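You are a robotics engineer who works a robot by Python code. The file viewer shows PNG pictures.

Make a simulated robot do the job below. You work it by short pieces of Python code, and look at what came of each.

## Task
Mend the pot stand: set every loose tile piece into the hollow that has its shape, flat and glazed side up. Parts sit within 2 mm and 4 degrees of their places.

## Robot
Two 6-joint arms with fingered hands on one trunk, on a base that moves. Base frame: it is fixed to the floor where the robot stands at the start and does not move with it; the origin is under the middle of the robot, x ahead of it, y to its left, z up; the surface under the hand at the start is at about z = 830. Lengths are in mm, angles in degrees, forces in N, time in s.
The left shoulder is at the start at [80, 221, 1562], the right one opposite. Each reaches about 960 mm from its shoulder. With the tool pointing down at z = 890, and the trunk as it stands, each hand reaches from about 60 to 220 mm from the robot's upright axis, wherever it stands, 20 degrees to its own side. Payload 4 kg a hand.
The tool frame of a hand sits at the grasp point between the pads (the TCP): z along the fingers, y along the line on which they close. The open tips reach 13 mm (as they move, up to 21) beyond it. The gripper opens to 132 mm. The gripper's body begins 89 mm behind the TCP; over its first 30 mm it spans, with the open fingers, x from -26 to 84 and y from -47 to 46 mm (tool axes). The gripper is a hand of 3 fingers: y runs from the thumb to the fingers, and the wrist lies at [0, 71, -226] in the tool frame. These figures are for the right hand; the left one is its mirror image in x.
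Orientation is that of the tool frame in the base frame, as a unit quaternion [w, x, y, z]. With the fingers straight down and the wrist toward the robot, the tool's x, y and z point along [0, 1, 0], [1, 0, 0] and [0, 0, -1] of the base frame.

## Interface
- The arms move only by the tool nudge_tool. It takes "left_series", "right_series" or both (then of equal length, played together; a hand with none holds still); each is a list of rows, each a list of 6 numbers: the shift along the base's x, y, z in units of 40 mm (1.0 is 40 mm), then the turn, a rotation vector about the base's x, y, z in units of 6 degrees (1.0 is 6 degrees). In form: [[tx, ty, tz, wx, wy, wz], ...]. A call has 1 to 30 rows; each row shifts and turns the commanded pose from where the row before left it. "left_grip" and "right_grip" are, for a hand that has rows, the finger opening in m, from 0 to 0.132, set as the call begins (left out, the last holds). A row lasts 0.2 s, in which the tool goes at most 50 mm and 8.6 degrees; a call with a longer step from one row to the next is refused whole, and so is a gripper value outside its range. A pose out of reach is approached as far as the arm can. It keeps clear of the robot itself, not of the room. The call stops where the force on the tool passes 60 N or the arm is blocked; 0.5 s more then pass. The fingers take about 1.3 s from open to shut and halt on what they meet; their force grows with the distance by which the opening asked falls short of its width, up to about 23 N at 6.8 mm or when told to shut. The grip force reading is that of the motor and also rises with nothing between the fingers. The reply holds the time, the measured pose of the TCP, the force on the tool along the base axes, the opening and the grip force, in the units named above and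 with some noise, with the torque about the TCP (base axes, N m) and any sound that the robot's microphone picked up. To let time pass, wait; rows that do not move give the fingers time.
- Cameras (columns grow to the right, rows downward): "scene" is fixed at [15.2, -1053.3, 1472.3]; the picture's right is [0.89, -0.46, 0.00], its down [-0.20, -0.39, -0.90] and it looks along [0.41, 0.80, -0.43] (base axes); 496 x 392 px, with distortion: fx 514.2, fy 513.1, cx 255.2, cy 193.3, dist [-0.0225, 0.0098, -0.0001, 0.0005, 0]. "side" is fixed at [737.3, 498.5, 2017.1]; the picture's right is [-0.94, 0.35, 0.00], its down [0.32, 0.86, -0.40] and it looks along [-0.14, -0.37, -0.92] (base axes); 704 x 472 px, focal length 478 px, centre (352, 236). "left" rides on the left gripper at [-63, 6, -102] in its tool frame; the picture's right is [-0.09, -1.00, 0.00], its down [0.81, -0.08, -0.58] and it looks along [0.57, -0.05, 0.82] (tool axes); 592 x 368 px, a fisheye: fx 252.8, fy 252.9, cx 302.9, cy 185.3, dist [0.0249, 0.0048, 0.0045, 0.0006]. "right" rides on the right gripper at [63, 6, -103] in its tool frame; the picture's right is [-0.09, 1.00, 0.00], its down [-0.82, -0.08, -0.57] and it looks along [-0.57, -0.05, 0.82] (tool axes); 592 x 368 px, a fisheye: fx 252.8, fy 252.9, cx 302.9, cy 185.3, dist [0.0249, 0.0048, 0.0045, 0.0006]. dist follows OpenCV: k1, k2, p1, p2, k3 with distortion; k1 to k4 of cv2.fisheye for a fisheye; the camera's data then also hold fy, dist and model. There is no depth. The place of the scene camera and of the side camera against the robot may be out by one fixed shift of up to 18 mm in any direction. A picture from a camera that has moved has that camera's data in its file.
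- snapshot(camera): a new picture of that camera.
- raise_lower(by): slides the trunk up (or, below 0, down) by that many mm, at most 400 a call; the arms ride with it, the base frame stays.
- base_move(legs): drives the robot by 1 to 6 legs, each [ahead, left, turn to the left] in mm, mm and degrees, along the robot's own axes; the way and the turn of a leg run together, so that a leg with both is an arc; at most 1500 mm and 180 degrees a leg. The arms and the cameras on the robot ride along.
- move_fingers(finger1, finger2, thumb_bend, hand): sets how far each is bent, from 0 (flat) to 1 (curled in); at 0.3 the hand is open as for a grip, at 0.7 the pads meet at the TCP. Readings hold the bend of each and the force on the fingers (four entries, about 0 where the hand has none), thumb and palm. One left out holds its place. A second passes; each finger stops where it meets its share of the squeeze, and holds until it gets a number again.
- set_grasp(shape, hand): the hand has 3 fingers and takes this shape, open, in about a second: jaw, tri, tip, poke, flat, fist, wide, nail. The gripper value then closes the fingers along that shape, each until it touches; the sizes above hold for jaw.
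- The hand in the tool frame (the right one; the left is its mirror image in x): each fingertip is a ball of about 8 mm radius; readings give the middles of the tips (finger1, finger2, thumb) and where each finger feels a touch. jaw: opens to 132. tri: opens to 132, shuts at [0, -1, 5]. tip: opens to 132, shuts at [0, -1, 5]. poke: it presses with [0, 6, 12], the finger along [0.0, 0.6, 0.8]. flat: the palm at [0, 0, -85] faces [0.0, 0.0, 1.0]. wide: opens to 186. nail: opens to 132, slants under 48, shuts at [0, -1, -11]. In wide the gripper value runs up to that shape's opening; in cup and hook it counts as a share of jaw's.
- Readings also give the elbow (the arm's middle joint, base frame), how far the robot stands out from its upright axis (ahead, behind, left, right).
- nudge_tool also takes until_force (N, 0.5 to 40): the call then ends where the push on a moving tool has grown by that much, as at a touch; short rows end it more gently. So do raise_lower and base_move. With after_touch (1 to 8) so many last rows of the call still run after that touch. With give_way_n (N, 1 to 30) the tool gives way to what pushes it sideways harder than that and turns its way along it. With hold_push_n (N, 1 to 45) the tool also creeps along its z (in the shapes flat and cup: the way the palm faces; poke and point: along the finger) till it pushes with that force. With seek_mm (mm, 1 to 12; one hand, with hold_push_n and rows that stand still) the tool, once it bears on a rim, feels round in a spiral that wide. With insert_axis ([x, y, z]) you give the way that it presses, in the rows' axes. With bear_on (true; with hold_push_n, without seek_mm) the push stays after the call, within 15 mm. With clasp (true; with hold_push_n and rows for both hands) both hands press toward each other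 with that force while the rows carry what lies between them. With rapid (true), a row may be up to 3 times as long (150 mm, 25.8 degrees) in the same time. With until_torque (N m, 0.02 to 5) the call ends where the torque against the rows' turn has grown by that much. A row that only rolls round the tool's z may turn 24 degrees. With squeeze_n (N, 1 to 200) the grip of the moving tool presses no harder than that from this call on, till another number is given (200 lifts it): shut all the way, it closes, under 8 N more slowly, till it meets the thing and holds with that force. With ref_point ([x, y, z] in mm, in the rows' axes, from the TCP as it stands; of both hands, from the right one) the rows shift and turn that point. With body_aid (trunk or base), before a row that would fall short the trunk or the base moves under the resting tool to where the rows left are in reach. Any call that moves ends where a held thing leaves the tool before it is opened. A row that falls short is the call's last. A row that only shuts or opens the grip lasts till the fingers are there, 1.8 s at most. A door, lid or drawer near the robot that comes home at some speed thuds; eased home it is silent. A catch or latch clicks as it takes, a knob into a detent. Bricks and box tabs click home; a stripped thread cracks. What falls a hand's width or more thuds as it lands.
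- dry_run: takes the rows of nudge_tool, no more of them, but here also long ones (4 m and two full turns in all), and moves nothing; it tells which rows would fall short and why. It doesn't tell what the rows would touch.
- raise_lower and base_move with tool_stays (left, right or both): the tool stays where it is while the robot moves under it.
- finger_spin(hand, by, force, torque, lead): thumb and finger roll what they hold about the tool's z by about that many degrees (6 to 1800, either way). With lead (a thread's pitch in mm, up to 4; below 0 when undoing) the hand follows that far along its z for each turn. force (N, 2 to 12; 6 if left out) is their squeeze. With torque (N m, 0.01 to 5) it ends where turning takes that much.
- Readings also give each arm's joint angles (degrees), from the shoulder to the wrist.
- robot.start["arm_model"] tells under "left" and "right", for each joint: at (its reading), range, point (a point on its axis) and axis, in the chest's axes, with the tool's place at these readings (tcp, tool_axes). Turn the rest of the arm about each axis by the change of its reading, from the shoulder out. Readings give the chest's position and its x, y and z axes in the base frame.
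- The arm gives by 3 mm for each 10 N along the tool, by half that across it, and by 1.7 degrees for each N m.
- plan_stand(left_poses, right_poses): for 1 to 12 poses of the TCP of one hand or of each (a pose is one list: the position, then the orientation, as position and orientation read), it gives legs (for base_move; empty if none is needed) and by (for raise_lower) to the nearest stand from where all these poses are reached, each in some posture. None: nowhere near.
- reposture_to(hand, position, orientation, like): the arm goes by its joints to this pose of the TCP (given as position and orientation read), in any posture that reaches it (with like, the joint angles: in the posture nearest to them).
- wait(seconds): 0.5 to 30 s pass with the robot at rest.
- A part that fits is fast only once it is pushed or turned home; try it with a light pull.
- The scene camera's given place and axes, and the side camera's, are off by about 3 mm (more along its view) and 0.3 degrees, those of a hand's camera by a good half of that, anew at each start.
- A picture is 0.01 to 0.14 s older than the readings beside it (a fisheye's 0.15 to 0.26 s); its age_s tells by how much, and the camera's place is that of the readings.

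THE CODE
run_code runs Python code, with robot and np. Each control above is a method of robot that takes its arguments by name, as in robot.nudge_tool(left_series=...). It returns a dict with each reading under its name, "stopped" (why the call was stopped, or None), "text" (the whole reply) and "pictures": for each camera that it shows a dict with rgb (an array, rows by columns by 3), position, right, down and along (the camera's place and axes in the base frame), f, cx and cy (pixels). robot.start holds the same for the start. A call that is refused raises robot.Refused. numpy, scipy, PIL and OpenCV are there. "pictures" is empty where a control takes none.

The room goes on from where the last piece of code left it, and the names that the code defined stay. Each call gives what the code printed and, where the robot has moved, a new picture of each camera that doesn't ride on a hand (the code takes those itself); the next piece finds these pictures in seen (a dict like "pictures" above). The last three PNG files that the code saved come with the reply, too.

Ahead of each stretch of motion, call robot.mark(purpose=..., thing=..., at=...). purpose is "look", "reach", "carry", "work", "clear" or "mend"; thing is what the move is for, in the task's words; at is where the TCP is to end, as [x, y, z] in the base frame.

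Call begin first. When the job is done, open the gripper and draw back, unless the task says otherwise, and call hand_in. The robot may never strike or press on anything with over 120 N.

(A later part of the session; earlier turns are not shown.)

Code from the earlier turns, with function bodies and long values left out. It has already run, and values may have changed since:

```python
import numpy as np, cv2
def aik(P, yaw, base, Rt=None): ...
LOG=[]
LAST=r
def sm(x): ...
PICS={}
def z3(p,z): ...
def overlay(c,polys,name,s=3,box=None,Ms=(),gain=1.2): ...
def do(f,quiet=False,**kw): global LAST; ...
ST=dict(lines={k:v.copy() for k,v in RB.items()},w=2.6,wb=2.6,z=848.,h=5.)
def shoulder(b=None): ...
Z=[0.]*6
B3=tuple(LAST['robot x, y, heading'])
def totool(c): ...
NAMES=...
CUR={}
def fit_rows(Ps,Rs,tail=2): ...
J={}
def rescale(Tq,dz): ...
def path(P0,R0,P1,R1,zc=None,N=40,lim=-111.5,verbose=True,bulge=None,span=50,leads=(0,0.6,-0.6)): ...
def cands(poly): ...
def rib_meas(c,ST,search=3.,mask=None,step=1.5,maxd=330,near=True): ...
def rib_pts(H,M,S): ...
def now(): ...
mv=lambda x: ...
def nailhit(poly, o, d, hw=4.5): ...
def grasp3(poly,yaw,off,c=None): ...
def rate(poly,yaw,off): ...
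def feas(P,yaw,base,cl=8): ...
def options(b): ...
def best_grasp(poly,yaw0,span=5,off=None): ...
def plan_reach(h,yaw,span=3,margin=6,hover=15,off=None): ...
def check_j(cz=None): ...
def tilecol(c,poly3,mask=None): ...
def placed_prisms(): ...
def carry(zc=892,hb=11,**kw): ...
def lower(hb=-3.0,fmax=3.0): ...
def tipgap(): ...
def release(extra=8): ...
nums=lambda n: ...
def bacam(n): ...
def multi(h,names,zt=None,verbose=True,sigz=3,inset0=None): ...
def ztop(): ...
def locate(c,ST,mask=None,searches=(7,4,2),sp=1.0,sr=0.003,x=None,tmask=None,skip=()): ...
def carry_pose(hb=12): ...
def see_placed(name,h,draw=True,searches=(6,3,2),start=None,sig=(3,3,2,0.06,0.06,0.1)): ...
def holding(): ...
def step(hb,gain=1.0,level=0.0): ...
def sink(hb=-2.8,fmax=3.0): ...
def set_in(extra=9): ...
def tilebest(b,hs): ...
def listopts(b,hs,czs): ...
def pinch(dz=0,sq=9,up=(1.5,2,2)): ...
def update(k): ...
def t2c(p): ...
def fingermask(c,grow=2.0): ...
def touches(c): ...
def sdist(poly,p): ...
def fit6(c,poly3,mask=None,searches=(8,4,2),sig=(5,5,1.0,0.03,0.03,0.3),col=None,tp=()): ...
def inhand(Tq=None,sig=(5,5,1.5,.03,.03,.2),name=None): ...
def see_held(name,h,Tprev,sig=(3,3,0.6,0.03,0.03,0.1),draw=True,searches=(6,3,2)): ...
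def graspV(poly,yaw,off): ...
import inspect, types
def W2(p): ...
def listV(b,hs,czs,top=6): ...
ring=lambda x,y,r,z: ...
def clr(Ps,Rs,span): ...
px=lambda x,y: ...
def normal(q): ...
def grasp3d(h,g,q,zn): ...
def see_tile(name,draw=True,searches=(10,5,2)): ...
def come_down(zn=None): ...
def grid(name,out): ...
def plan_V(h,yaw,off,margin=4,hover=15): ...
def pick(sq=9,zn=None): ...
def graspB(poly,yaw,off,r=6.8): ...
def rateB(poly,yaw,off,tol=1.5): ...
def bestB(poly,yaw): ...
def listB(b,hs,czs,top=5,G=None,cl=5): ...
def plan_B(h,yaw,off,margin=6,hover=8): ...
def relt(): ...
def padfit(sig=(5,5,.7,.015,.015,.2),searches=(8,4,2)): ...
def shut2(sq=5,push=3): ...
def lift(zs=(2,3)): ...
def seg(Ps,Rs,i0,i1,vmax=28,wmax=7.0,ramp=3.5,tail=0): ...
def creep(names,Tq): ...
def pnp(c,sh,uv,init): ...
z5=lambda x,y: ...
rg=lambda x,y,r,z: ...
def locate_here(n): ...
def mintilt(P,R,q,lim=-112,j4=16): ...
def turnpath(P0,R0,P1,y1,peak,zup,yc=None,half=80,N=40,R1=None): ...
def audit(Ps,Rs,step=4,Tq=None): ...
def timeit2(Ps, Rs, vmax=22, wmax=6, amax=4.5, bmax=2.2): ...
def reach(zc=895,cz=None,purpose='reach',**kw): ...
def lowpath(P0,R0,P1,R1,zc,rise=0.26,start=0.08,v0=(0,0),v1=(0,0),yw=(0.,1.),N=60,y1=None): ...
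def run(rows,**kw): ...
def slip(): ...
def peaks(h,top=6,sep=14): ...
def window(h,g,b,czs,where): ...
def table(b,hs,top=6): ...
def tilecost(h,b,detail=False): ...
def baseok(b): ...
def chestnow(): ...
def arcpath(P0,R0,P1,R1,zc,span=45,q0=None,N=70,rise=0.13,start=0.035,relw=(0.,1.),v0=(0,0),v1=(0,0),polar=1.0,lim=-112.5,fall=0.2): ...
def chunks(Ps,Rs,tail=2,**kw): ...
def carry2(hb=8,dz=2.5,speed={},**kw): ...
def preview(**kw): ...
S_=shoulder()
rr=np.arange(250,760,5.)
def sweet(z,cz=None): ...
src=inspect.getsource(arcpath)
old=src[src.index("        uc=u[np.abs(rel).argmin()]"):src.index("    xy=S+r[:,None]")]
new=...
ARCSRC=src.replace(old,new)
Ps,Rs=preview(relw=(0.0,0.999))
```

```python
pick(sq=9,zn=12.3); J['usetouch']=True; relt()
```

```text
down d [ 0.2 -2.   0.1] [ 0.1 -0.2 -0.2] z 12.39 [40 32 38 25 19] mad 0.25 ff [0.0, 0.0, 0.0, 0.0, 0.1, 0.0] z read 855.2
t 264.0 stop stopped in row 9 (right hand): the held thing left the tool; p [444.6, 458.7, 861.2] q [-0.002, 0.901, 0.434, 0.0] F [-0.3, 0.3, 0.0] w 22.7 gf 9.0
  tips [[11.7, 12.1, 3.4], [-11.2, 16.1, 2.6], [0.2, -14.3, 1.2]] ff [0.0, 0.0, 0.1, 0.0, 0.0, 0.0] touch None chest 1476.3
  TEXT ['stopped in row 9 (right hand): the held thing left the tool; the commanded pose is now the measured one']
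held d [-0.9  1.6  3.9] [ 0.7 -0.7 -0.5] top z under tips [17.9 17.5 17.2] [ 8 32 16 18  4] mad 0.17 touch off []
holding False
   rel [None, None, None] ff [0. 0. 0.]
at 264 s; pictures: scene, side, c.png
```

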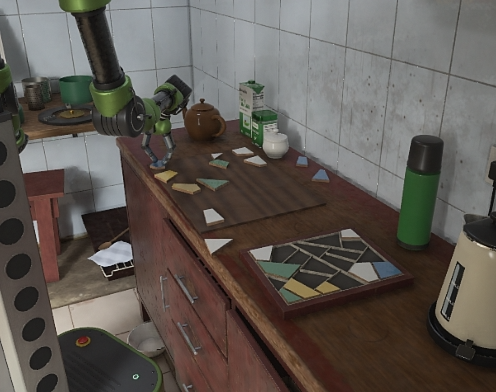

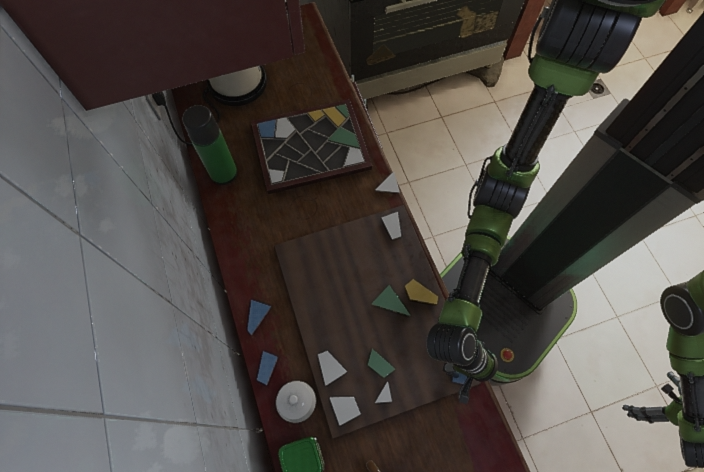

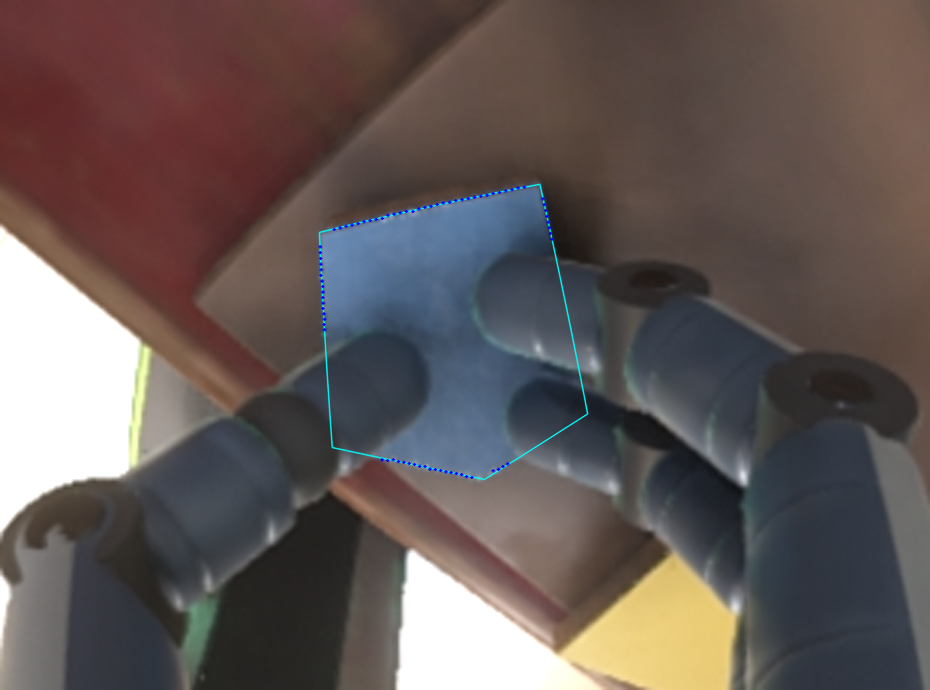

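```python
print(LAST['right_bend'],LAST['right_gripper_width'],LAST['right_fingertips'],LAST['right_finger_force'])
r=robot.snapshot(camera='right'); print(r['text'][:1500])
for i,L_ in enumerate(LOG):
    if isinstance(L_,tuple) and len(L_)==2:
        kw,r=L_
        if r.get('right_shape')=='tip' and (i==0 or LOG[i-1][1].get('right_fingertips')!=r['right_fingertips']):
            t=np.array(r['right_fingertips']); print(i,r['t'],'w',r['right_gripper_width'],'tipgap %.1f'%((t[0,1]+t[1,1])/2-t[2,1]-16),'z',t[:,2],'bend',r['right_bend'],'gf',r['right_finger_force'],np.array(r['right_finger forces'])[[0,1,4]],(r['stopped'] or '')[:18])
```

```text
[0.68, 0.66, 0.64] 22.7 [[11.7, 12.1, 3.4], [-11.2, 16.1, 2.6], [0.2, -14.3, 1.2]] 9.0
taken
6 15.9 w 31.2 tipgap 32.0 z [5.  4.9 4.1] bend [0.61, 0.61, 0.6] gf 5.5 [2.7 2.8 5.3] 
7 17.0 w 31.2 tipgap 31.0 z [5.8 4.9 4.1] bend [0.61, 0.61, 0.6] gf 5.2 [3.2 3.2 6. ] 
12 28.5 w 44.4 tipgap 44.9 z [5.  4.9 3.7] bend [0.57, 0.57, 0.56] gf 0.0 [0.  0.  0.1] 
13 33.3 w 37.8 tipgap 37.2 z [5.  5.  3.6] bend [0.59, 0.59, 0.58] gf 0.1 [0. 0. 0.] 
14 36.2 w 35.8 tipgap 37.4 z [6.7 6.6 3.6] bend [0.58, 0.59, 0.59] gf 0.1 [0.8 0.6 1. ] stopped in row 12 
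15 37.8 w 17.5 tipgap 18.8 z [5.7 5.4 3.7] bend [0.65, 0.64, 0.64] gf 5.9 [2.8 4.6 6.8] 
19 49.0 w 29.2 tipgap 31.7 z [6.1 6.3 4.3] bend [0.61, 0.61, 0.61] gf 0.1 [0. 0. 0.] 
21 56.5 w 62.0 tipgap 63.3 z [5.8 6.  4.8] bend [0.51, 0.51, 0.52] gf 0.1 [0.1 0.  0. ] 
22 59.0 w 62.3 tipgap 63.7 z [4.8 4.7 4.8] bend [0.51, 0.51, 0.51] gf 0.0 [0.6 0.  0. ] stopped in row 10 
23 60.7 w 41.1 tipgap 42.0 z [4.9 4.8 4.1] bend [0.59, 0.56, 0.58] gf 7.2 [2.8 4.7 6.9] 
24 65.0 w 40.4 tipgap 41.7 z [4.6 4.6 4.1] bend [0.59, 0.56, 0.58] gf 6.9 [2.6 4.4 5.6] 
25 68.3 w 18.4 tipgap 21.0 z [5.3 5.4 4.4] bend [0.64, 0.63, 0.65] gf 0.1 [0.1 0.  0.1] stopped in row 15 
26 72.1 w 61.6 tipgap 63.0 z [4.3 6.1 4.6] bend [0.52, 0.51, 0.52] gf 0.0 [0. 0. 0.] 
27 74.4 w 61.8 tipgap 63.8 z [5.  6.1 4.9] bend [0.51, 0.51, 0.51] gf 0.1 [1.1 0.  0. ] stopped in row 9 (
28 76.8 w 39.2 tipgap 38.1 z [4.1 5.  3.4] bend [0.59, 0.55, 0.6] gf 7.8 [3.7 2.4 5.8] 
29 77.9 w 33.4 tipgap 30.5 z [4.2 4.9 3.1] bend [0.62, 0.56, 0.62] gf 8.0 [2.4 2.2 4.9] 
30 80.0 w 33.4 tipgap 30.0 z [4.2 5.  3.1] bend [0.62, 0.57, 0.62] gf 7.9 [2.5 2.7 5.3] 
31 82.1 w 33.2 tipgap 30.6 z [6.  4.9 3.1] bend [0.61, 0.56, 0.62] gf 7.5 [3.9 3.2 6.1] stopped in row 8 (
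33 85.5 w 49.1 tipgap 50.5 z [5.1 5.6 4.1] bend [0.55, 0.54, 0.55] gf 0.1 [0.1 0.  0. ] 
34 88.2 w 44.7 tipgap 45.1 z [5.8 7.  3.7] bend [0.56, 0.56, 0.56] gf 0.0 [0. 0. 0.] 
36 91.5 w 23.5 tipgap 17.5 z [4.1 4.2 3.2] bend [0.65, 0.65, 0.63] gf 7.0 [2.2 4.7 3.2] 
37 92.6 w 22.2 tipgap 17.5 z [4.1 4.2 2.1] bend [0.65, 0.65, 0.63] gf 6.6 [1.5 1.4 2.7] 
38 96.1 w 22.2 tipgap 16.5 z [3.9 3.9 2.1] bend [0.65, 0.65, 0.63] gf 6.9 [1.2 1.3 2.5] 
40 99.7 w 21.6 tipgap 16.3 z [4.3 3.7 2.1] bend [0.67, 0.65, 0.64] gf 6.6 [0.  2.4 2.1] stopped in row 6 (
41 100.8 w 21.5 tipgap 16.5 z [4.3 4.6 2.1] bend [0.67, 0.65, 0.64] gf 6.6 [0.1 2.  1.7] 
42 102.8 w 25.8 tipgap 28.3 z [6.  5.2 4.5] bend [0.62, 0.62, 0.62] gf 0.0 [0.1 0.  0. ] 
43 109.6 w 58.8 tipgap 60.3 z [5.1 5.3 4.8] bend [0.52, 0.52, 0.52] gf 0.0 [0.  0.1 0. ] 
45 113.1 w 31.5 tipgap 30.6 z [4.7 5.5 3.8] bend [0.6, 0.61, 0.61] gf 9.3 [3.6 2.3 5.7] 
52 129.1 w 39.8 tipgap 41.2 z [5.1 4.9 3.6] bend [0.58, 0.58, 0.58] gf 0.0 [0.  0.1 0. ] 
53 133.7 w 76.6 tipgap 77.0 z [5.6 4.8 4.2] bend [0.47, 0.47, 0.47] gf 0.0 [0.  0.  0.1] 
57 140.3 w 21.0 tipgap 20.6 z [5.5 5.  4. ] bend [0.63, 0.63, 0.64] gf 0.0 [0.  0.  0.1] stopped in row 9 (
58 144.0 w 51.9 tipgap 53.4 z [6.  5.4 3.1] bend [0.54, 0.54, 0.54] gf 0.0 [0.  0.  0.1] 
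60 147.7 w 25.5 tipgap 22.2 z [5.2 5.1 2.3] bend [0.63, 0.66, 0.61] gf 8.4 [1.9 1.8 3.5] 
65 158.3 w 31.9 tipgap 32.5 z [5.9 5.9 3.9] bend [0.6, 0.6, 0.6] gf 0.2 [0.  0.1 0.1] 
66 161.1 w 59.8 tipgap 60.1 z [5.1 5.1 4.4] bend [0.52, 0.52, 0.52] gf 0.0 [0.1 0.  0.1] 
68 164.7 w 32.4 tipgap 30.4 z [5.6 5.  2.3] bend [0.61, 0.62, 0.6] gf 8.0 [2.2 1.8 3.9] 
69 168.6 w 32.2 tipgap 30.9 z [5.6 5.  2.5] bend [0.6, 0.62, 0.6] gf 7.9 [2.3 1.6 3.7] 
73 174.2 w 40.1 tipgap 40.5 z [4.5 4.4 3.7] bend [0.58, 0.58, 0.58] gf 0.1 [0.1 0.  0. ] 
74 177.3 w 72.7 tipgap 73.0 z [4.8 4.1 4. ] bend [0.48, 0.48, 0.48] gf 0.2 [0.1 0.  0. ] 
78 183.1 w 47.9 tipgap 49.0 z [5.3 5.1 4.4] bend [0.57, 0.55, 0.55] gf 8.0 [2.6 2.5 5.1] 
79 184.4 w 27.6 tipgap 28.0 z [5.  4.8 3.5] bend [0.63, 0.61, 0.61] gf 0.0 [0.  0.1 0. ] stopped in row 5 (
80 186.7 w 79.6 tipgap 81.8 z [5.3 5.  4.2] bend [0.46, 0.46, 0.46] gf 0.0 [0.  0.1 0. ] 
82 191.5 w 64.2 tipgap 65.0 z [5.3 5.  4.1] bend [0.5, 0.51, 0.5] gf 5.0 [3.7 3.6 4.4] 
83 192.6 w 64.2 tipgap 65.4 z [5.3 4.5 4.1] bend [0.5, 0.51, 0.5] gf 5.1 [2.5 2.  4.3] 
84 194.0 w 43.7 tipgap 43.5 z [5.2 5.2 3.7] bend [0.56, 0.57, 0.57] gf 0.1 [0.2 0.  0.1] stopped in row 5 (
85 196.9 w 80.6 tipgap 79.8 z [5.1 5.4 3.4] bend [0.46, 0.46, 0.46] gf 0.0 [0.1 0.1 0.1] 
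87 201.7 w 62.9 tipgap 63.8 z [5.6 5.4 3.4] bend [0.5, 0.51, 0.51] gf 6.8 [4.2 4.5 6.9] 
92 211.5 w 36.3 tipgap 38.0 z [5.7 5.6 4. ] bend [0.57, 0.58, 0.6] gf 0.0 [0.1 0.  0. ] stopped in row 17 
93 215.4 w 117.4 tipgap 119.4 z [4.4 4.7 4.4] bend [0.35, 0.34, 0.35] gf 0.0 [0. 0. 0.] 
96 221.2 w 71.0 tipgap 72.4 z [5.3 3.8 3.8] bend [0.48, 0.49, 0.49] gf 0.1 [0.7 0.  0.1] 
97 223.0 w 48.7 tipgap 49.2 z [5.  4.8 3.7] bend [0.56, 0.56, 0.55] gf 5.1 [2.1 3.  6.1] 
100 230.5 w 30.9 tipgap 32.0 z [5.  5.4 3.6] bend [0.61, 0.6, 0.61] gf 0.1 [0.1 0.  0.1] stopped in row 5 (
101 233.0 w 0.0 tipgap -7.0 z [5.  4.2 4.1] bend [0.71, 0.71, 0.7] gf 4.4 [0.1 0.1 0. ] 
102 236.6 w 55.7 tipgap 56.8 z [4.8 5.  3.7] bend [0.53, 0.53, 0.53] gf 0.0 [0.  0.1 0. ] 
106 245.2 w 33.2 tipgap 32.3 z [5.5 4.3 2.5] bend [0.61, 0.59, 0.6] gf 8.6 [2.9 3.2 6. ] 
110 254.0 w 41.9 tipgap 43.0 z [4.8 5.1 4.1] bend [0.58, 0.58, 0.57] gf 0.1 [0.1 0.  0. ] 
111 259.9 w 55.2 tipgap 56.9 z [4.7 4.7 3.7] bend [0.53, 0.54, 0.53] gf 0.1 [0.1 0.  0.1] 
113 264.0 w 22.7 tipgap 12.4 z [3.4 2.6 1.2] bend [0.68, 0.66, 0.64] gf 9.0 [0. 0. 0.] stopped in row 9 (
at 264 s; pictures: none, as the robot has not moved
```

```python
robot.mark(purpose='mend',thing=NAMES['bl5'],at=[444,459,854])
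Pt,Rt=now(); J['q']=z3((J['Tq']@Rt.T+Pt)[:,:2],(J['Tq']@Rt.T+Pt)[:,2].mean())
r=do(robot.nudge_tool,quiet=True,right_series=[Z],right_grip=0.044)
x=come_down(11.2)
overlay(totool(PICS[CUR['pic']]),[(J['Tq'],(0,255,255))],'a.png',4,(190,70,420,230))
```

```text
down d [0.5 0.4 0.3] [ 0.2 -0.2 -0. ] z 11.47 [33 32 32 25 18] mad 0.23 ff [0.0, 0.4, 0.1, 0.0, 0.1, 0.1] z read 855.6
at 267 s; pictures: scene, side, a.png
```

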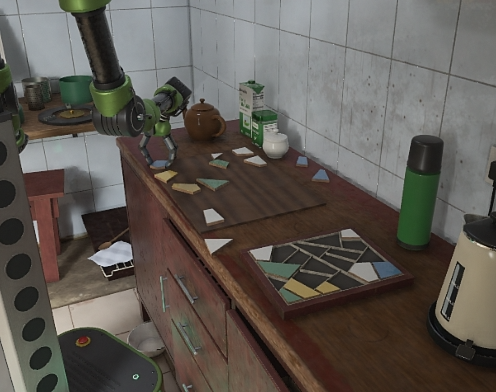

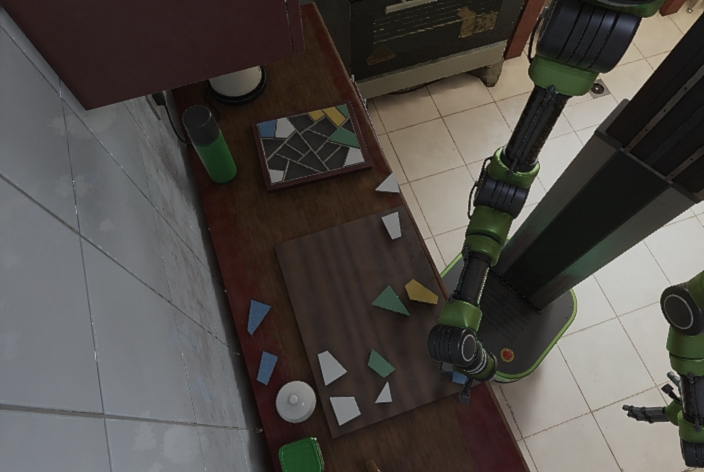

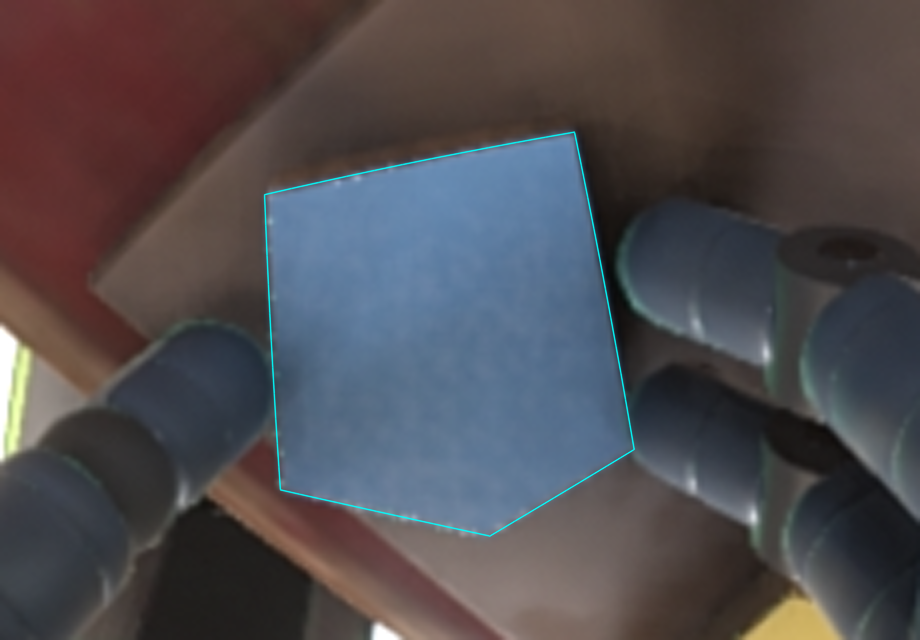

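```python
r=do(robot.nudge_tool,right_series=[Z]*4,right_grip=0.0,squeeze_n=9); relt(); inhand(sig=(4,4,.5,.01,.01,.2)); print(J['Tq'].round(1))
```

```text
t 268.1 stop None p [442.5, 459.0, 856.4] q [-0.003, 0.897, 0.443, 0.001] F [-0.3, 0.2, 3.9] w 37.5 gf 5.4
  tips [[11.9, 24.8, 5.2], [-11.3, 27.7, 6.0], [-0.1, -25.1, 3.5]] ff [1.5, 1.7, 0.0, 0.0, 3.6, 0.0] touch [[10.8, 19.8, 10.3], [-12.0, 23.3, 9.1], [0.0, -22.7, 9.7]] chest 1476.3
   rel [[-1.1, -5.0, 5.1], [-0.7, -4.4, 3.1], [0.1, 2.4, 6.2]] ff [1.5 1.7 3.6]
held d [-0.2  0.2  0.8] [ 0.3 -0.2  1.2] top z under tips [12.6 12.4 12.1] [10 32 14 25 17] mad 0.21 touch off []
[[-18.3  23.7  12.3]
 [ 27.4  17.8  12.6]
 [ 24.  -19.5  12.3]
 [-19.4 -26.4  11.9]
 [-31.2   2.4  12.1]]
at 268 s; pictures: scene, side, c.png
```

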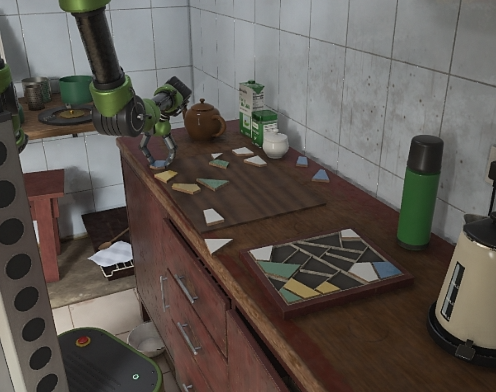

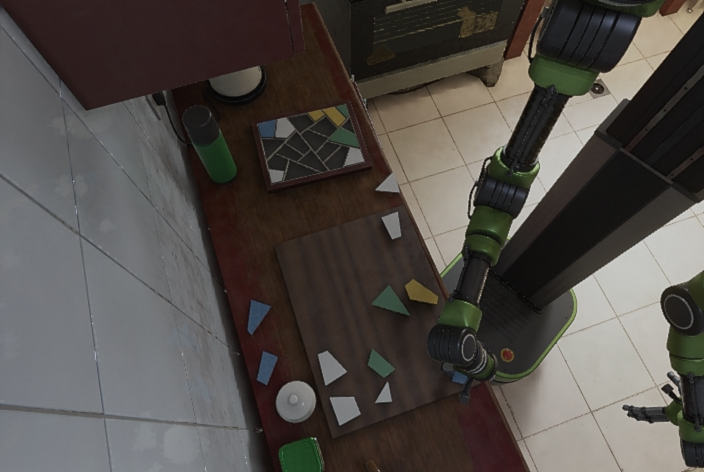

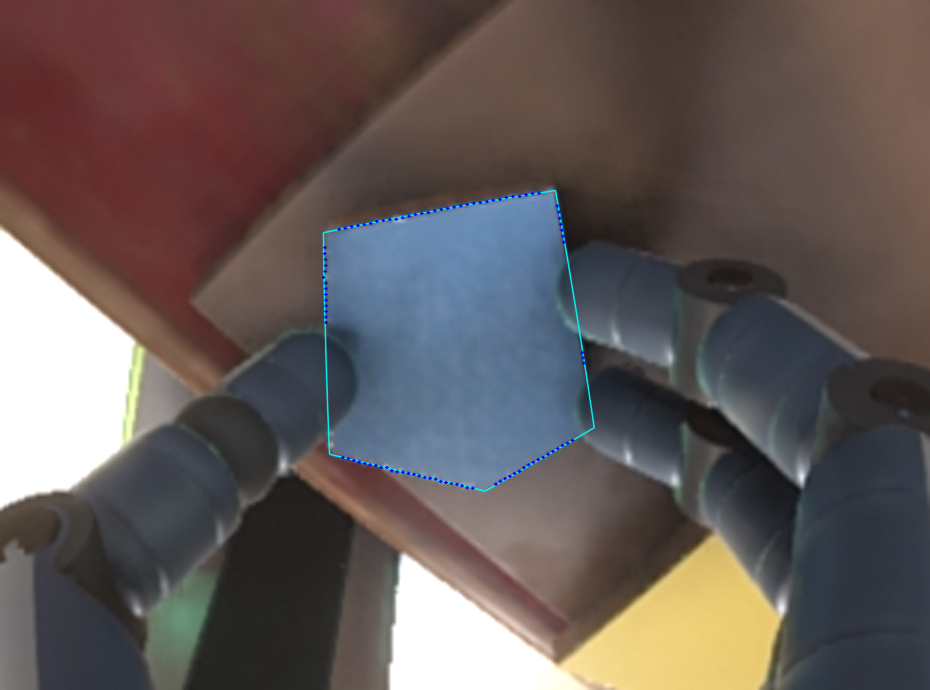

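```python
r=do(robot.nudge_tool,right_series=[Z]*6,hold_push_n=1.0); relt(); print(r.get('right_mean force')); inhand(sig=(3,3,2,.01,.01,.1))
```

```text
t 269.8 stop None p [443.8, 459.2, 858.1] q [-0.001, 0.897, 0.441, 0.0] F [0.5, 0.2, 2.2] w 33.0 gf 9.0
  tips [[12.0, 21.5, 4.6], [-12.3, 24.6, 4.7], [-0.2, -22.0, 2.7]] ff [2.9, 3.7, 0.0, 0.0, 5.1, 0.2] touch [[9.6, 20.2, 13.0], [-13.2, 23.0, 12.9], [-5.2, -23.7, 13.2]] chest 1476.3
   rel [[-2.4, -1.3, 8.4], [-0.9, -1.6, 8.2], [-5.0, -1.7, 10.5]] ff [2.9 3.7 5.1]
[0.36, 0.22, 3.13]
held d [-0.5 -0.6  2.4] [ 0.3 -0.4 -0.2] top z under tips [15.2 14.9 14.4] [ 8 32 14 24 13] mad 0.23 touch off [ 0.2 -0.1 -0.1]
at 270 s; pictures: scene, side, c.png
```

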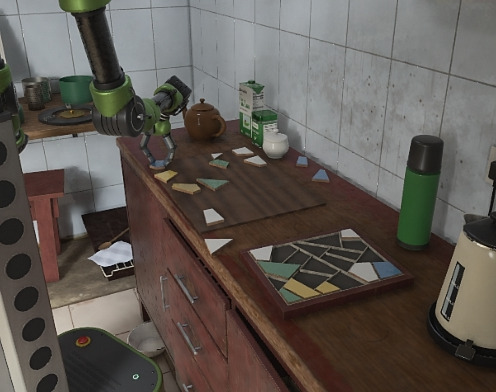

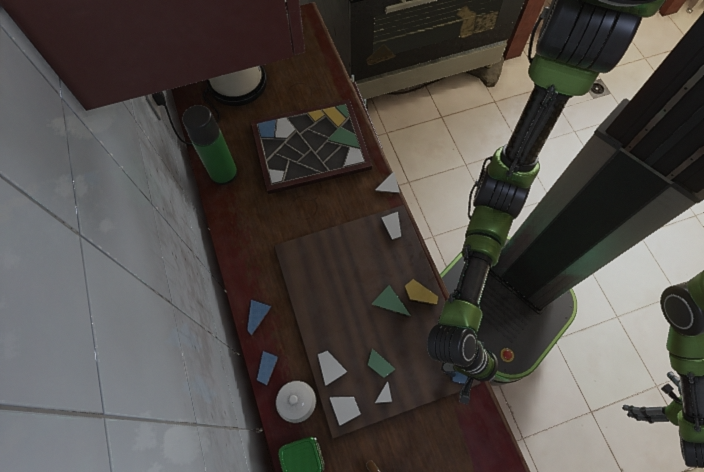

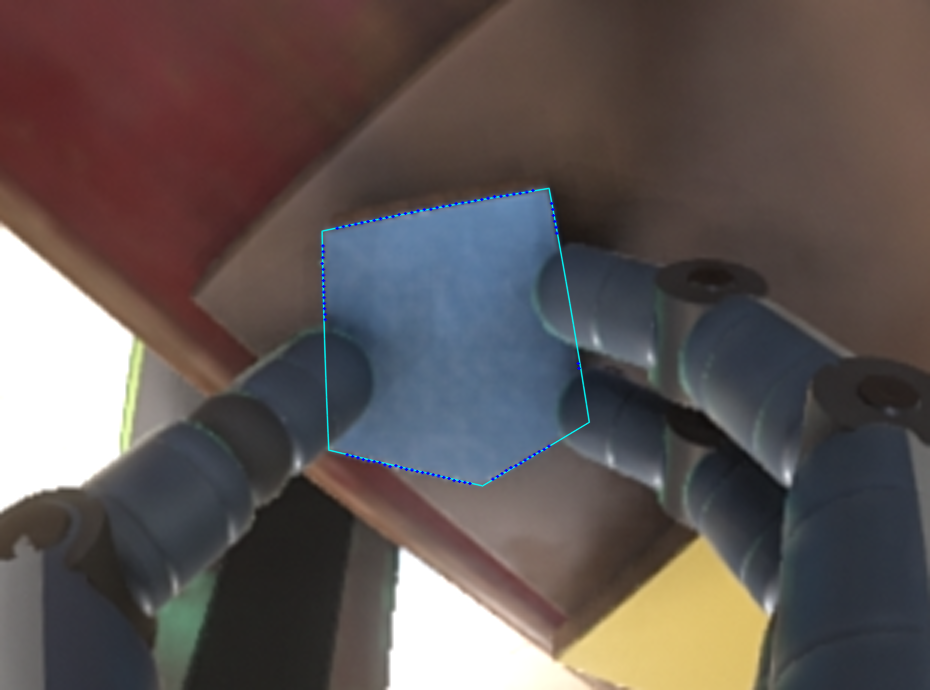

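```python
def lift5(zs=(1.5,2,2.5)):
    r=do(robot.nudge_tool,right_series=[[0,0,z/40,0,0,0] for z in zs]+[Z,Z]); relt(); inhand(sig=(2,2,1.5,.02,.02,.1)); print('holding',holding()); return holding()
lift5()
```

```text
t 270.9 stop None p [442.6, 458.1, 864.3] q [-0.001, 0.897, 0.441, -0.001] F [0.1, 0.6, -0.9] w 33.1 gf 8.8
  tips [[12.0, 22.4, 6.0], [-11.9, 23.9, 5.0], [-0.2, -22.0, 2.7]] ff [2.4, 2.8, 0.1, 0.1, 4.9, 0.0] touch [[7.2, 20.7, 13.0], [-14.4, 23.6, 13.0], [-4.9, -22.7, 13.5]] chest 1476.3
   rel [[-4.8, -1.7, 7.0], [-2.5, -0.3, 8.0], [-4.7, -0.7, 10.8]] ff [2.4 2.8 4.9]
held d [-0.1  0.4  0.3] [ 1.2 -0.2  0.2] top z under tips [16.  15.7 14.3] [ 6 32 14 25 12] mad 0.14 touch off [-0.1 -0.  -0.6]
holding True
at 271 s; pictures: scene, side, c.png
```

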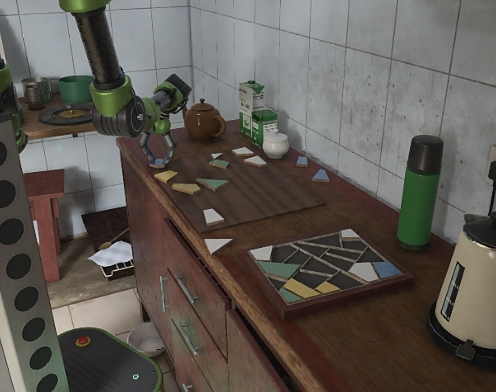

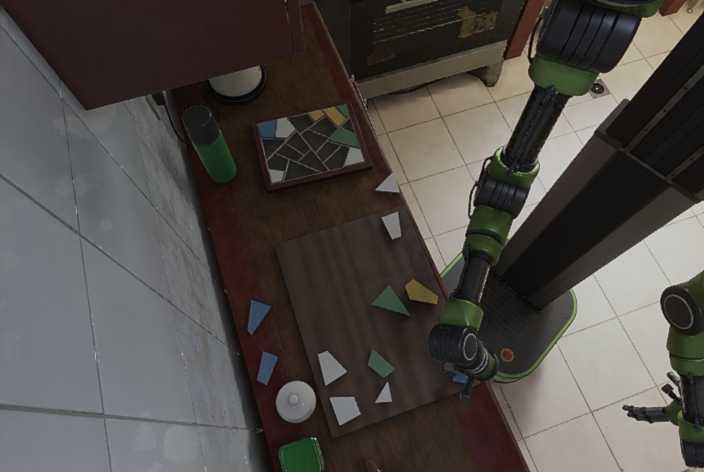

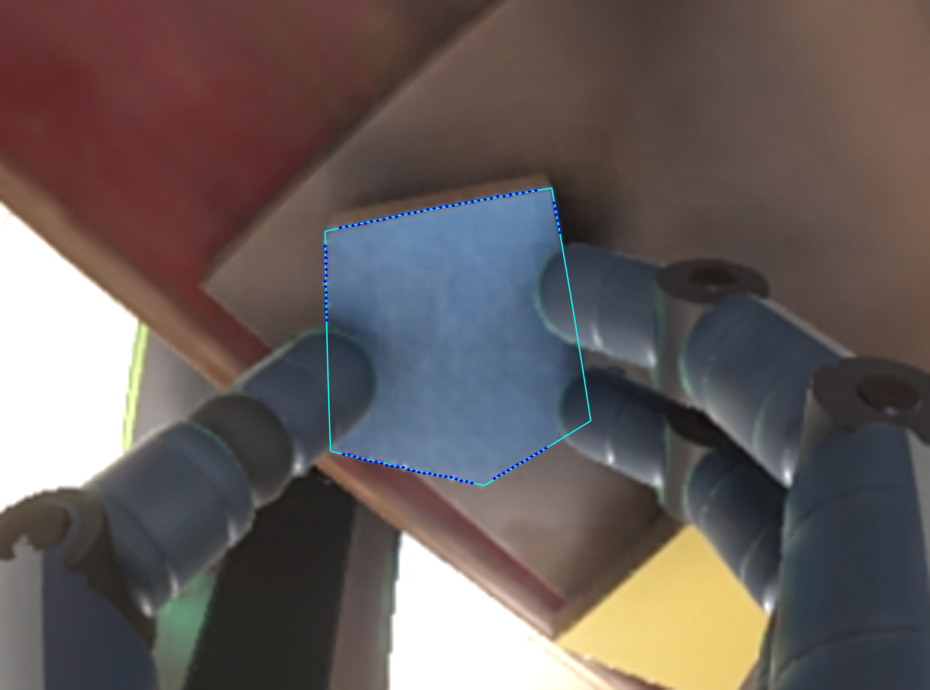

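```python
J['Tq']=rescale(J['Tq'],-1.0); carry2(hb=8,relw=(0.0,0.999))
```

```text
arc rel -95->88 tilt 2 err 0.0001 clear 47 at 1.00 body 0 Jmin [ -22.   10.    0.   25.  -40. -111.  -77.] Jmax [ 53.  47.   0.  84.  40. -88.  90.]
[18, 19]
t 275.0 stop None p [749.9, 181.1, 883.1] q [0.01, 0.635, 0.773, 0.015] F [0.3, 0.9, -1.0] w 33.0 gf 8.5
  tips [[12.0, 22.4, 6.0], [-11.9, 23.9, 5.0], [-0.2, -22.0, 2.7]] ff [2.2, 2.5, 0.0, 0.1, 4.5, 0.0] touch [[6.9, 20.9, 13.6], [-16.7, 24.2, 14.2], [-4.7, -23.8, 13.2]] chest 1475.4
t 279.7 stop None p [686.3, -239.1, 878.9] q [0.0, 0.308, 0.951, 0.001] F [0.5, -0.3, -0.5] w 33.0 gf 8.8
  tips [[12.0, 22.4, 6.0], [-11.9, 23.9, 5.0], [-0.2, -22.0, 2.7]] ff [2.0, 2.3, 0.0, 0.0, 4.1, 0.0] touch [[6.2, 20.7, 13.0], [-16.5, 23.7, 14.4], [-4.6, -22.7, 12.7]] chest 1476.6
   rel [[-5.8, -1.7, 7.0], [-4.6, -0.2, 9.4], [-4.4, -0.7, 10.0]] ff [2.  2.3 4.1]
p110 in hand d [-0.14  0.27  0.15] [-0.  -0.2 -0. ] [ 7 31 15 25 12] mad 0.14 ztool 14.1 | cam [ 2.1 -1.7  1. ] 703 94 mad 0.20
   need [-1.39  0.58] dyaw 0.10 tilt [0.1 2.1] hb [7.6 6.9 8.1 9.2 8.6] gaps [ 1.1  3.   1.8  0.4 -0.1] tcp [ 687.2 -240.6  881.3] ff [2.  2.3 4.1]
at 280 s; pictures: scene, side, a.png
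```

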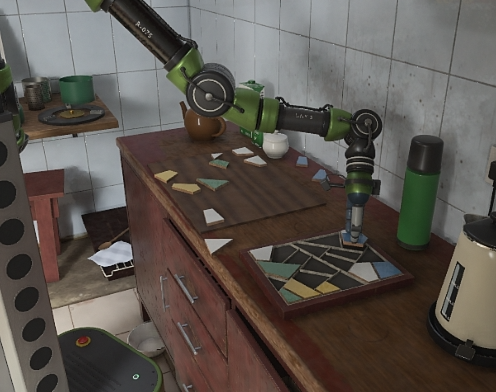

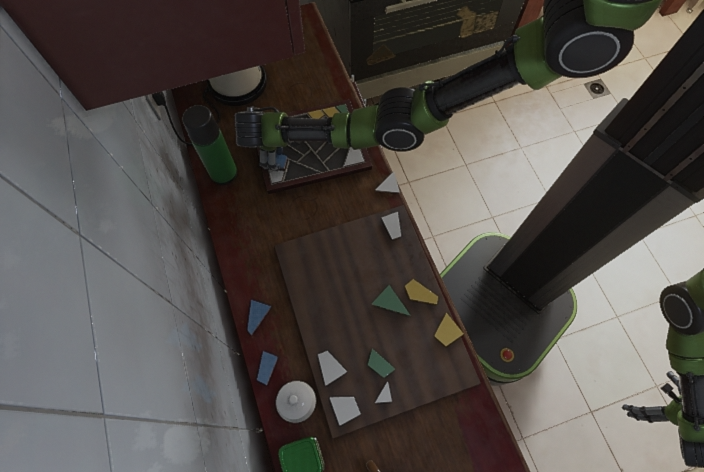

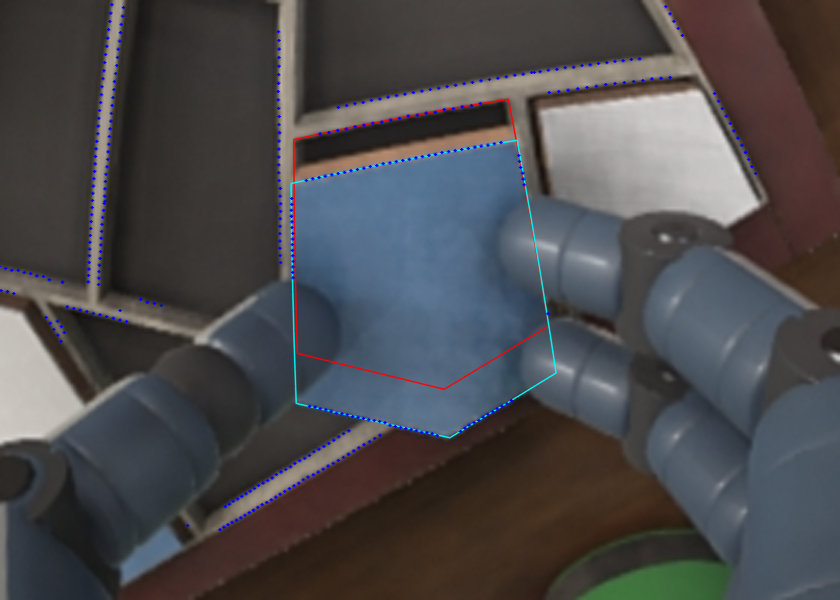

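```python
def set_in(extra=9,level=0.5):
    s=step(1.8+0.3*np.ptp(J['s']['Bw'][:,2]),level=level)
    for it in range(4):
        if s['gap'].min()>=0.7: break
        s=step(max(1.5+0.5*np.ptp(s['Bw'][:,2]),s['hb']-0.5),gain=0.75)
    else: raise RuntimeError('not lined up')
    ok=sink(); s=J['s']
    if ok and s['gap'].min()>-0.1 and (s['Bw'][:,2].max()-ST['z'])<-0.3: return release(extra)
    print('LOOK before letting go')
d=set_in()
```

```text
p111 in hand d [ 0.01 -0.01  0.04] [-0. -0.  0.] [ 7 31 15 25 12] mad 0.10 ztool 14.1 | cam [-0.8 -0.8  0.6] 663 86 mad 0.21
   need [ 0.94 -1.3 ] dyaw 0.11 tilt [0.2 0.8] hb [2.3 2.2 2.7 3.  2.6] gaps [0.5 0.1 1.5 3.2 2.4] tcp [ 685.  -239.2  875.9] ff [1.9 2.3 4.1]
   cmd [-1.42  0.16 -5.59  1.05 -0.06  0.1 ] got [-2.27  1.35 -5.45]
p112 in hand d [-0.02  0.01  0.03] [-0.  -0.  -0.1] [ 7 31 15 25 12] mad 0.11 ztool 14.2 | cam [-1.  -0.  -0.4] 628 87 mad 0.19
   need [-0.04 -0.56] dyaw -0.01 tilt [0.2 0.8] hb [1.8 1.6 2.1 2.4 2.1] gaps [0.8 1.3 1.6 2.  1.4] tcp [ 685.9 -240.   875.4] ff [1.9 2.3 4.2]
   cmd [ 0.7  -0.98 -0.5  -0.    0.    0.08] got [ 0.95 -0.75 -0.52]
p113 in hand d [-0.04  0.08  0.02] [ 0.2  0.3 -0.2] [ 7 31 15 25 12] mad 0.11 ztool 14.2 | cam [-0.9  0.8 -0. ] 603 83 mad 0.19
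   need [ 0.48 -0.36] dyaw -0.15 tilt [0.5 0.7] hb [-2.9 -2.8 -2.2 -2.1 -2.5] gaps [1.3 0.9 1.  2.1 1.9] tcp [ 685.4 -240.2  870.9] ff [2.1 2.1 4.1]
   sunk got [-0.54 -0.24 -4.47]
t 285.1 stop None p [684.7, -239.5, 880.7] q [-0.004, 0.309, 0.951, 0.012] F [0.1, -0.5, 0.6] w 38.5 gf 0.0
  tips [[12.0, 27.1, 4.8], [-12.1, 27.1, 4.6], [0.0, -28.1, 3.8]] ff [0.0, 0.1, 0.0, 0.0, 0.0, 0.0] touch None chest 1476.6
p114 H6 free: d [-0.61  0.04  0.93] [ 0.9 -0.2  0.3] res 0.14 | flat: d [-0.31 -0.15] yaw 0.3 res 0.30 [32 31 23 25 19] | ribs 649 87 mad 0.21
at 285 s; pictures: scene, side, a.png, b.png
```

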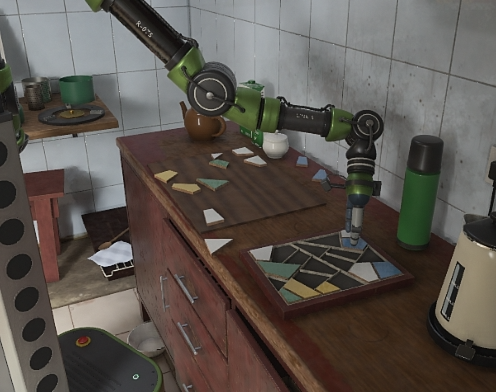

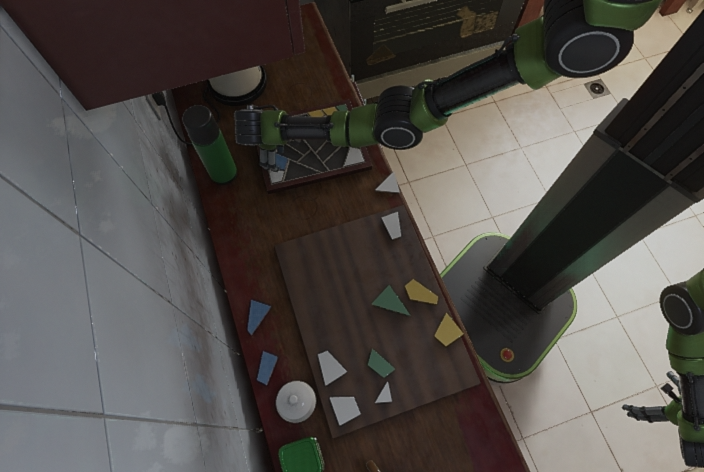

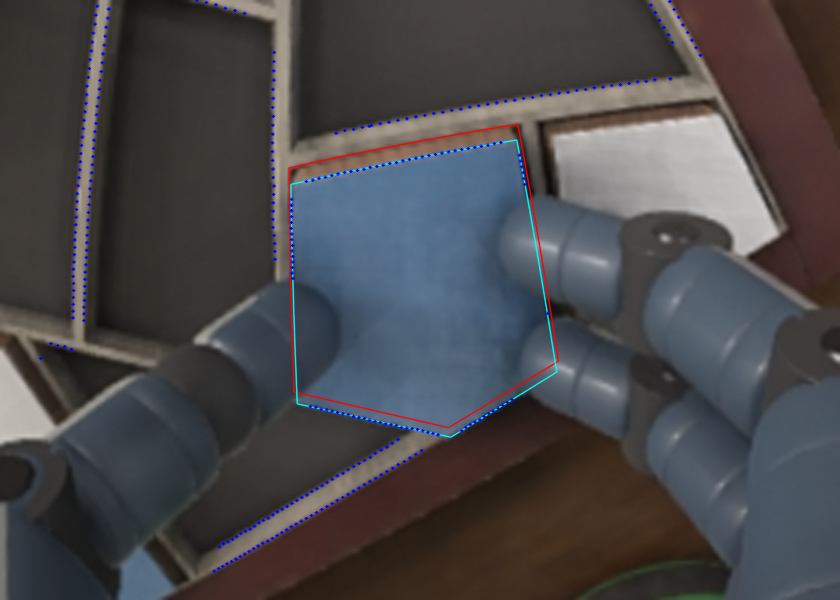

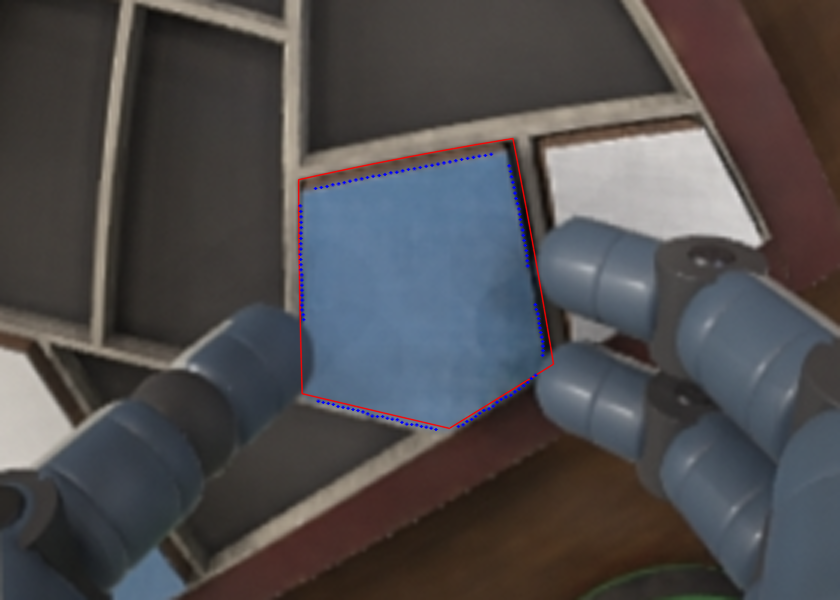

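```python
def nailpinch(sq=9,zn=12.9,n=5):
    x=come_down(zn)
    if abs(x[2])>2.6 or np.hypot(*x[:2])>3.5: raise RuntimeError('check pose')
    if x[2]>0.6: do(robot.nudge_tool,quiet=True,right_series=[[0,0,-x[2]/40,0,0,0]])
    r=do(robot.nudge_tool,right_series=[Z]*n,right_grip=0.0,squeeze_n=sq,hold_push_n=1.0); relt(); print('   meanF',r.get('right_mean force'))
    J['Tq']=J['Tq']+[0,0,13.8-J['Tq'][:,2].mean()]; J['usetouch']=True; inhand(sig=(4,4,1.5,.01,.01,.2))
    t=LAST.get('right_touch'); tp=np.array(LAST['right_fingertips'])
    ok=t is not None and all(x is not None and x[2]-p[2]>6.7 and x[2]>11.8 for x,p in zip(t,tp)) and LAST['right_finger_force']>0.8*sq
    print('nails engaged',ok); return ok
plan_reach(12,-164,margin=2); check_j()
P0,Rr0=now(); Ps,Rs=path(P0,Rr0,*J['hover'],zc=895,span=J['open']/2+16,v1=(-130,40),bulge=0,leads=(0,)); print(len(fit_rows(Ps,Rs))); clr(Ps[26:],Rs[26:],44)
Ps,Rs=preview(v0=(-90,40)); clr(Ps[:24],Rs[:24],44)
```

```text
wA yaw -163.0 off 1.5 w 52.6 ang 1 worst 1 ds -0.1 com 2.5 nang [0. 0. 1.] edges [1, 1, 3] cost 1
  hover True [ -12.   34.   -0.   48.  -29.  -51. -132.] clear 18 body 0
  pick True [ -12.   35.   -0.   43.  -30.  -48. -130.] clear 11 body 0
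  over True [ 82.  28.   0.  59.  39. -77. 101.] clear 70 body 0
  place True [ 82.  29.   0.  55.  40. -74.  99.] clear 70 body 0
path yaw 54->182 lead 0.0 bulge 0 tilt 0 err 0.000 clear 18 body 0 Jmin [ -12.    8.    0.   44.  -39.  -92. -134.] Jmax [ 53.  37.   0.  91. -28. -51. -78.]
21
0 [676. 337. 895.] 161 [115, 171, 174, 222, 73, 167, 156] [135, 79]
2 [691. 375. 895.] 168 [100, 154, 144, 202, 45, 150, 145] [118, 49]
4 [707. 404. 894.] 175 [86, 130, 121, 178, 34, 135, 135] [105, 33]
6 [720. 425. 892.] 179 [64, 112, 104, 159, 31, 122, 127] [95, 27]
8 [728. 436. 888.] -178 [50, 101, 94, 147, 29, 114, 122] [90, 27]
10 [730. 438. 884.] -178 [46, 96, 89, 144, 26, 112, 120] [89, 27]
12 [730. 438. 878.] -178 [44, 92, 84, 142, 22, 111, 118] [89, 27]
14 [730. 438. 873.] -178 [43, 89, 79, 141, 18, 110, 117] [89, 27]
arc rel 148->-114 tilt 22 err 0.0001 clear 12 at 0.05 body 0 Jmin [ -12.   18.   -0.   44.  -40. -114. -131.] Jmax [ 82.  35.  -0.  78.  40. -49. 101.]
True [29, 28]
0 [730. 438. 863.] -178 [41, 83, 71, 139, 12, 108, 116] [89, 27]
2 [730. 438. 865.] -178 [41, 85, 73, 140, 13, 109, 117] [89, 27]
4 [729. 437. 871.] -178 [43, 88, 79, 141, 16, 109, 117] [89, 26]
6 [729. 431. 878.] 180 [48, 94, 86, 145, 17, 111, 117] [88, 23]
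8 [729. 422. 882.] 176 [55, 101, 94, 149, 19, 112, 116] [86, 17]
10 [728. 409. 883.] 170 [64, 106, 101, 153, 19, 112, 113] [84, 12]
12 [727. 393. 883.] 164 [69, 113, 110, 158, 19, 112, 108] [82, 12]
14 [726. 373. 883.] 156 [70, 122, 121, 164, 23, 111, 103] [81, 21]
16 [724. 350. 883.] 146 [74, 132, 135, 167, 42, 111, 97] [81, 39]
18 [722. 325. 883.] 136 [83, 135, 150, 171, 72, 110, 92] [83, 64]
20 [720. 297. 884.] 125 [96, 142, 166, 179, 107, 109, 88] [88, 93]
22 [718. 268. 885.] 112 [114, 152, 182, 183, 145, 110, 88] [96, 126]
at 285 s; pictures: scene, side
```

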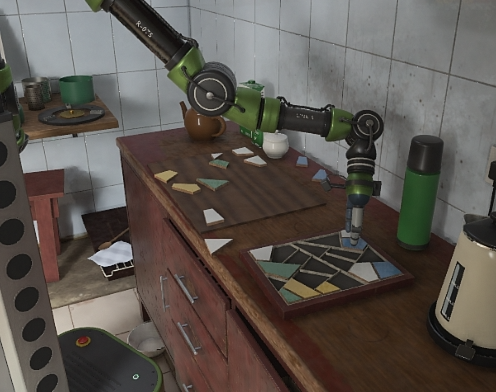

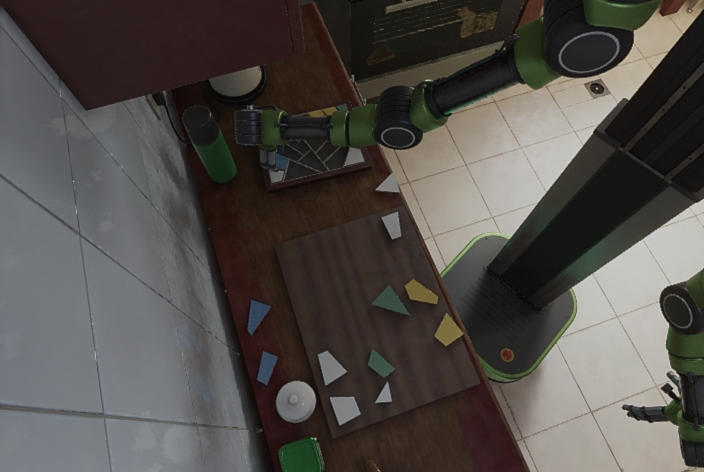

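```python
def bump(u,u0=0.07): return (u/u0)*np.exp(1-u/u0)*(1-sm((u-2*u0)/(2.5*u0)))
ARCSRC=ARCSRC.replace("np.outer(3*u*(1-u)**2,v0)+np.outer(3*u*u*(1-u),v1)","np.outer(bump(u),v0)+np.outer(bump(1-u),v1)"); exec(ARCSRC)
Ps,Rs=preview(v0=(-35,5)); clr(Ps[:20],Rs[:20],44)
if J['arcok']: q,mad=reach(zc=895,v1=(-130,40),bulge=0,leads=(0,))
```

```text
arc rel 148->-114 tilt 1 err 0.0001 clear 12 at 0.00 body 0 Jmin [ -12.   26.   -0.   23.  -40. -111. -132.] Jmax [ 82.  48.  -0.  62.  40. -49. 101.]
True [29, 28]
0 [730. 438. 863.] -178 [41, 83, 71, 139, 12, 108, 116] [89, 27]
2 [730. 438. 865.] -178 [41, 85, 73, 140, 13, 109, 117] [89, 27]
4 [728. 437. 871.] -178 [44, 90, 80, 142, 16, 111, 118] [91, 28]
6 [722. 432. 878.] 180 [54, 99, 90, 150, 20, 118, 124] [95, 29]
8 [714. 423. 882.] 176 [66, 110, 103, 159, 23, 126, 130] [101, 31]
10 [708. 409. 883.] 170 [78, 120, 114, 167, 23, 131, 132] [104, 32]
12 [706. 392. 883.] 164 [81, 128, 124, 174, 25, 132, 128] [103, 33]
14 [709. 370. 883.] 156 [80, 135, 134, 176, 33, 128, 119] [98, 38]
16 [715. 345. 883.] 146 [80, 137, 143, 174, 51, 120, 106] [91, 50]
18 [723. 317. 883.] 136 [84, 136, 153, 173, 78, 110, 92] [85, 70]
path yaw 54->182 lead 0.0 bulge 0 tilt 0 err 0.000 clear 18 body 0 Jmin [ -12.    8.    0.   44.  -39.  -92. -134.] Jmax [ 53.  37.   0.  91. -28. -51. -78.]
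t 290.2 stop None p [728.8, 436.4, 872.7] q [0.0, 0.723, -0.69, 0.002] F [0.1, -0.9, -0.9] w 57.0 gf 0.0
  tips [[12.1, 35.6, 4.8], [-11.5, 35.9, 5.1], [0.2, -36.8, 4.5]] ff [0.0, 0.0, 0.0, 0.1, 0.1, 0.0] touch None chest 1475.9
tile wA d [ 0.1 -0.8  1. ] rot [-0.1 -0.   0.6] [48 35 49 59] mad 0.14
at 290 s; pictures: scene, side, a.png
```

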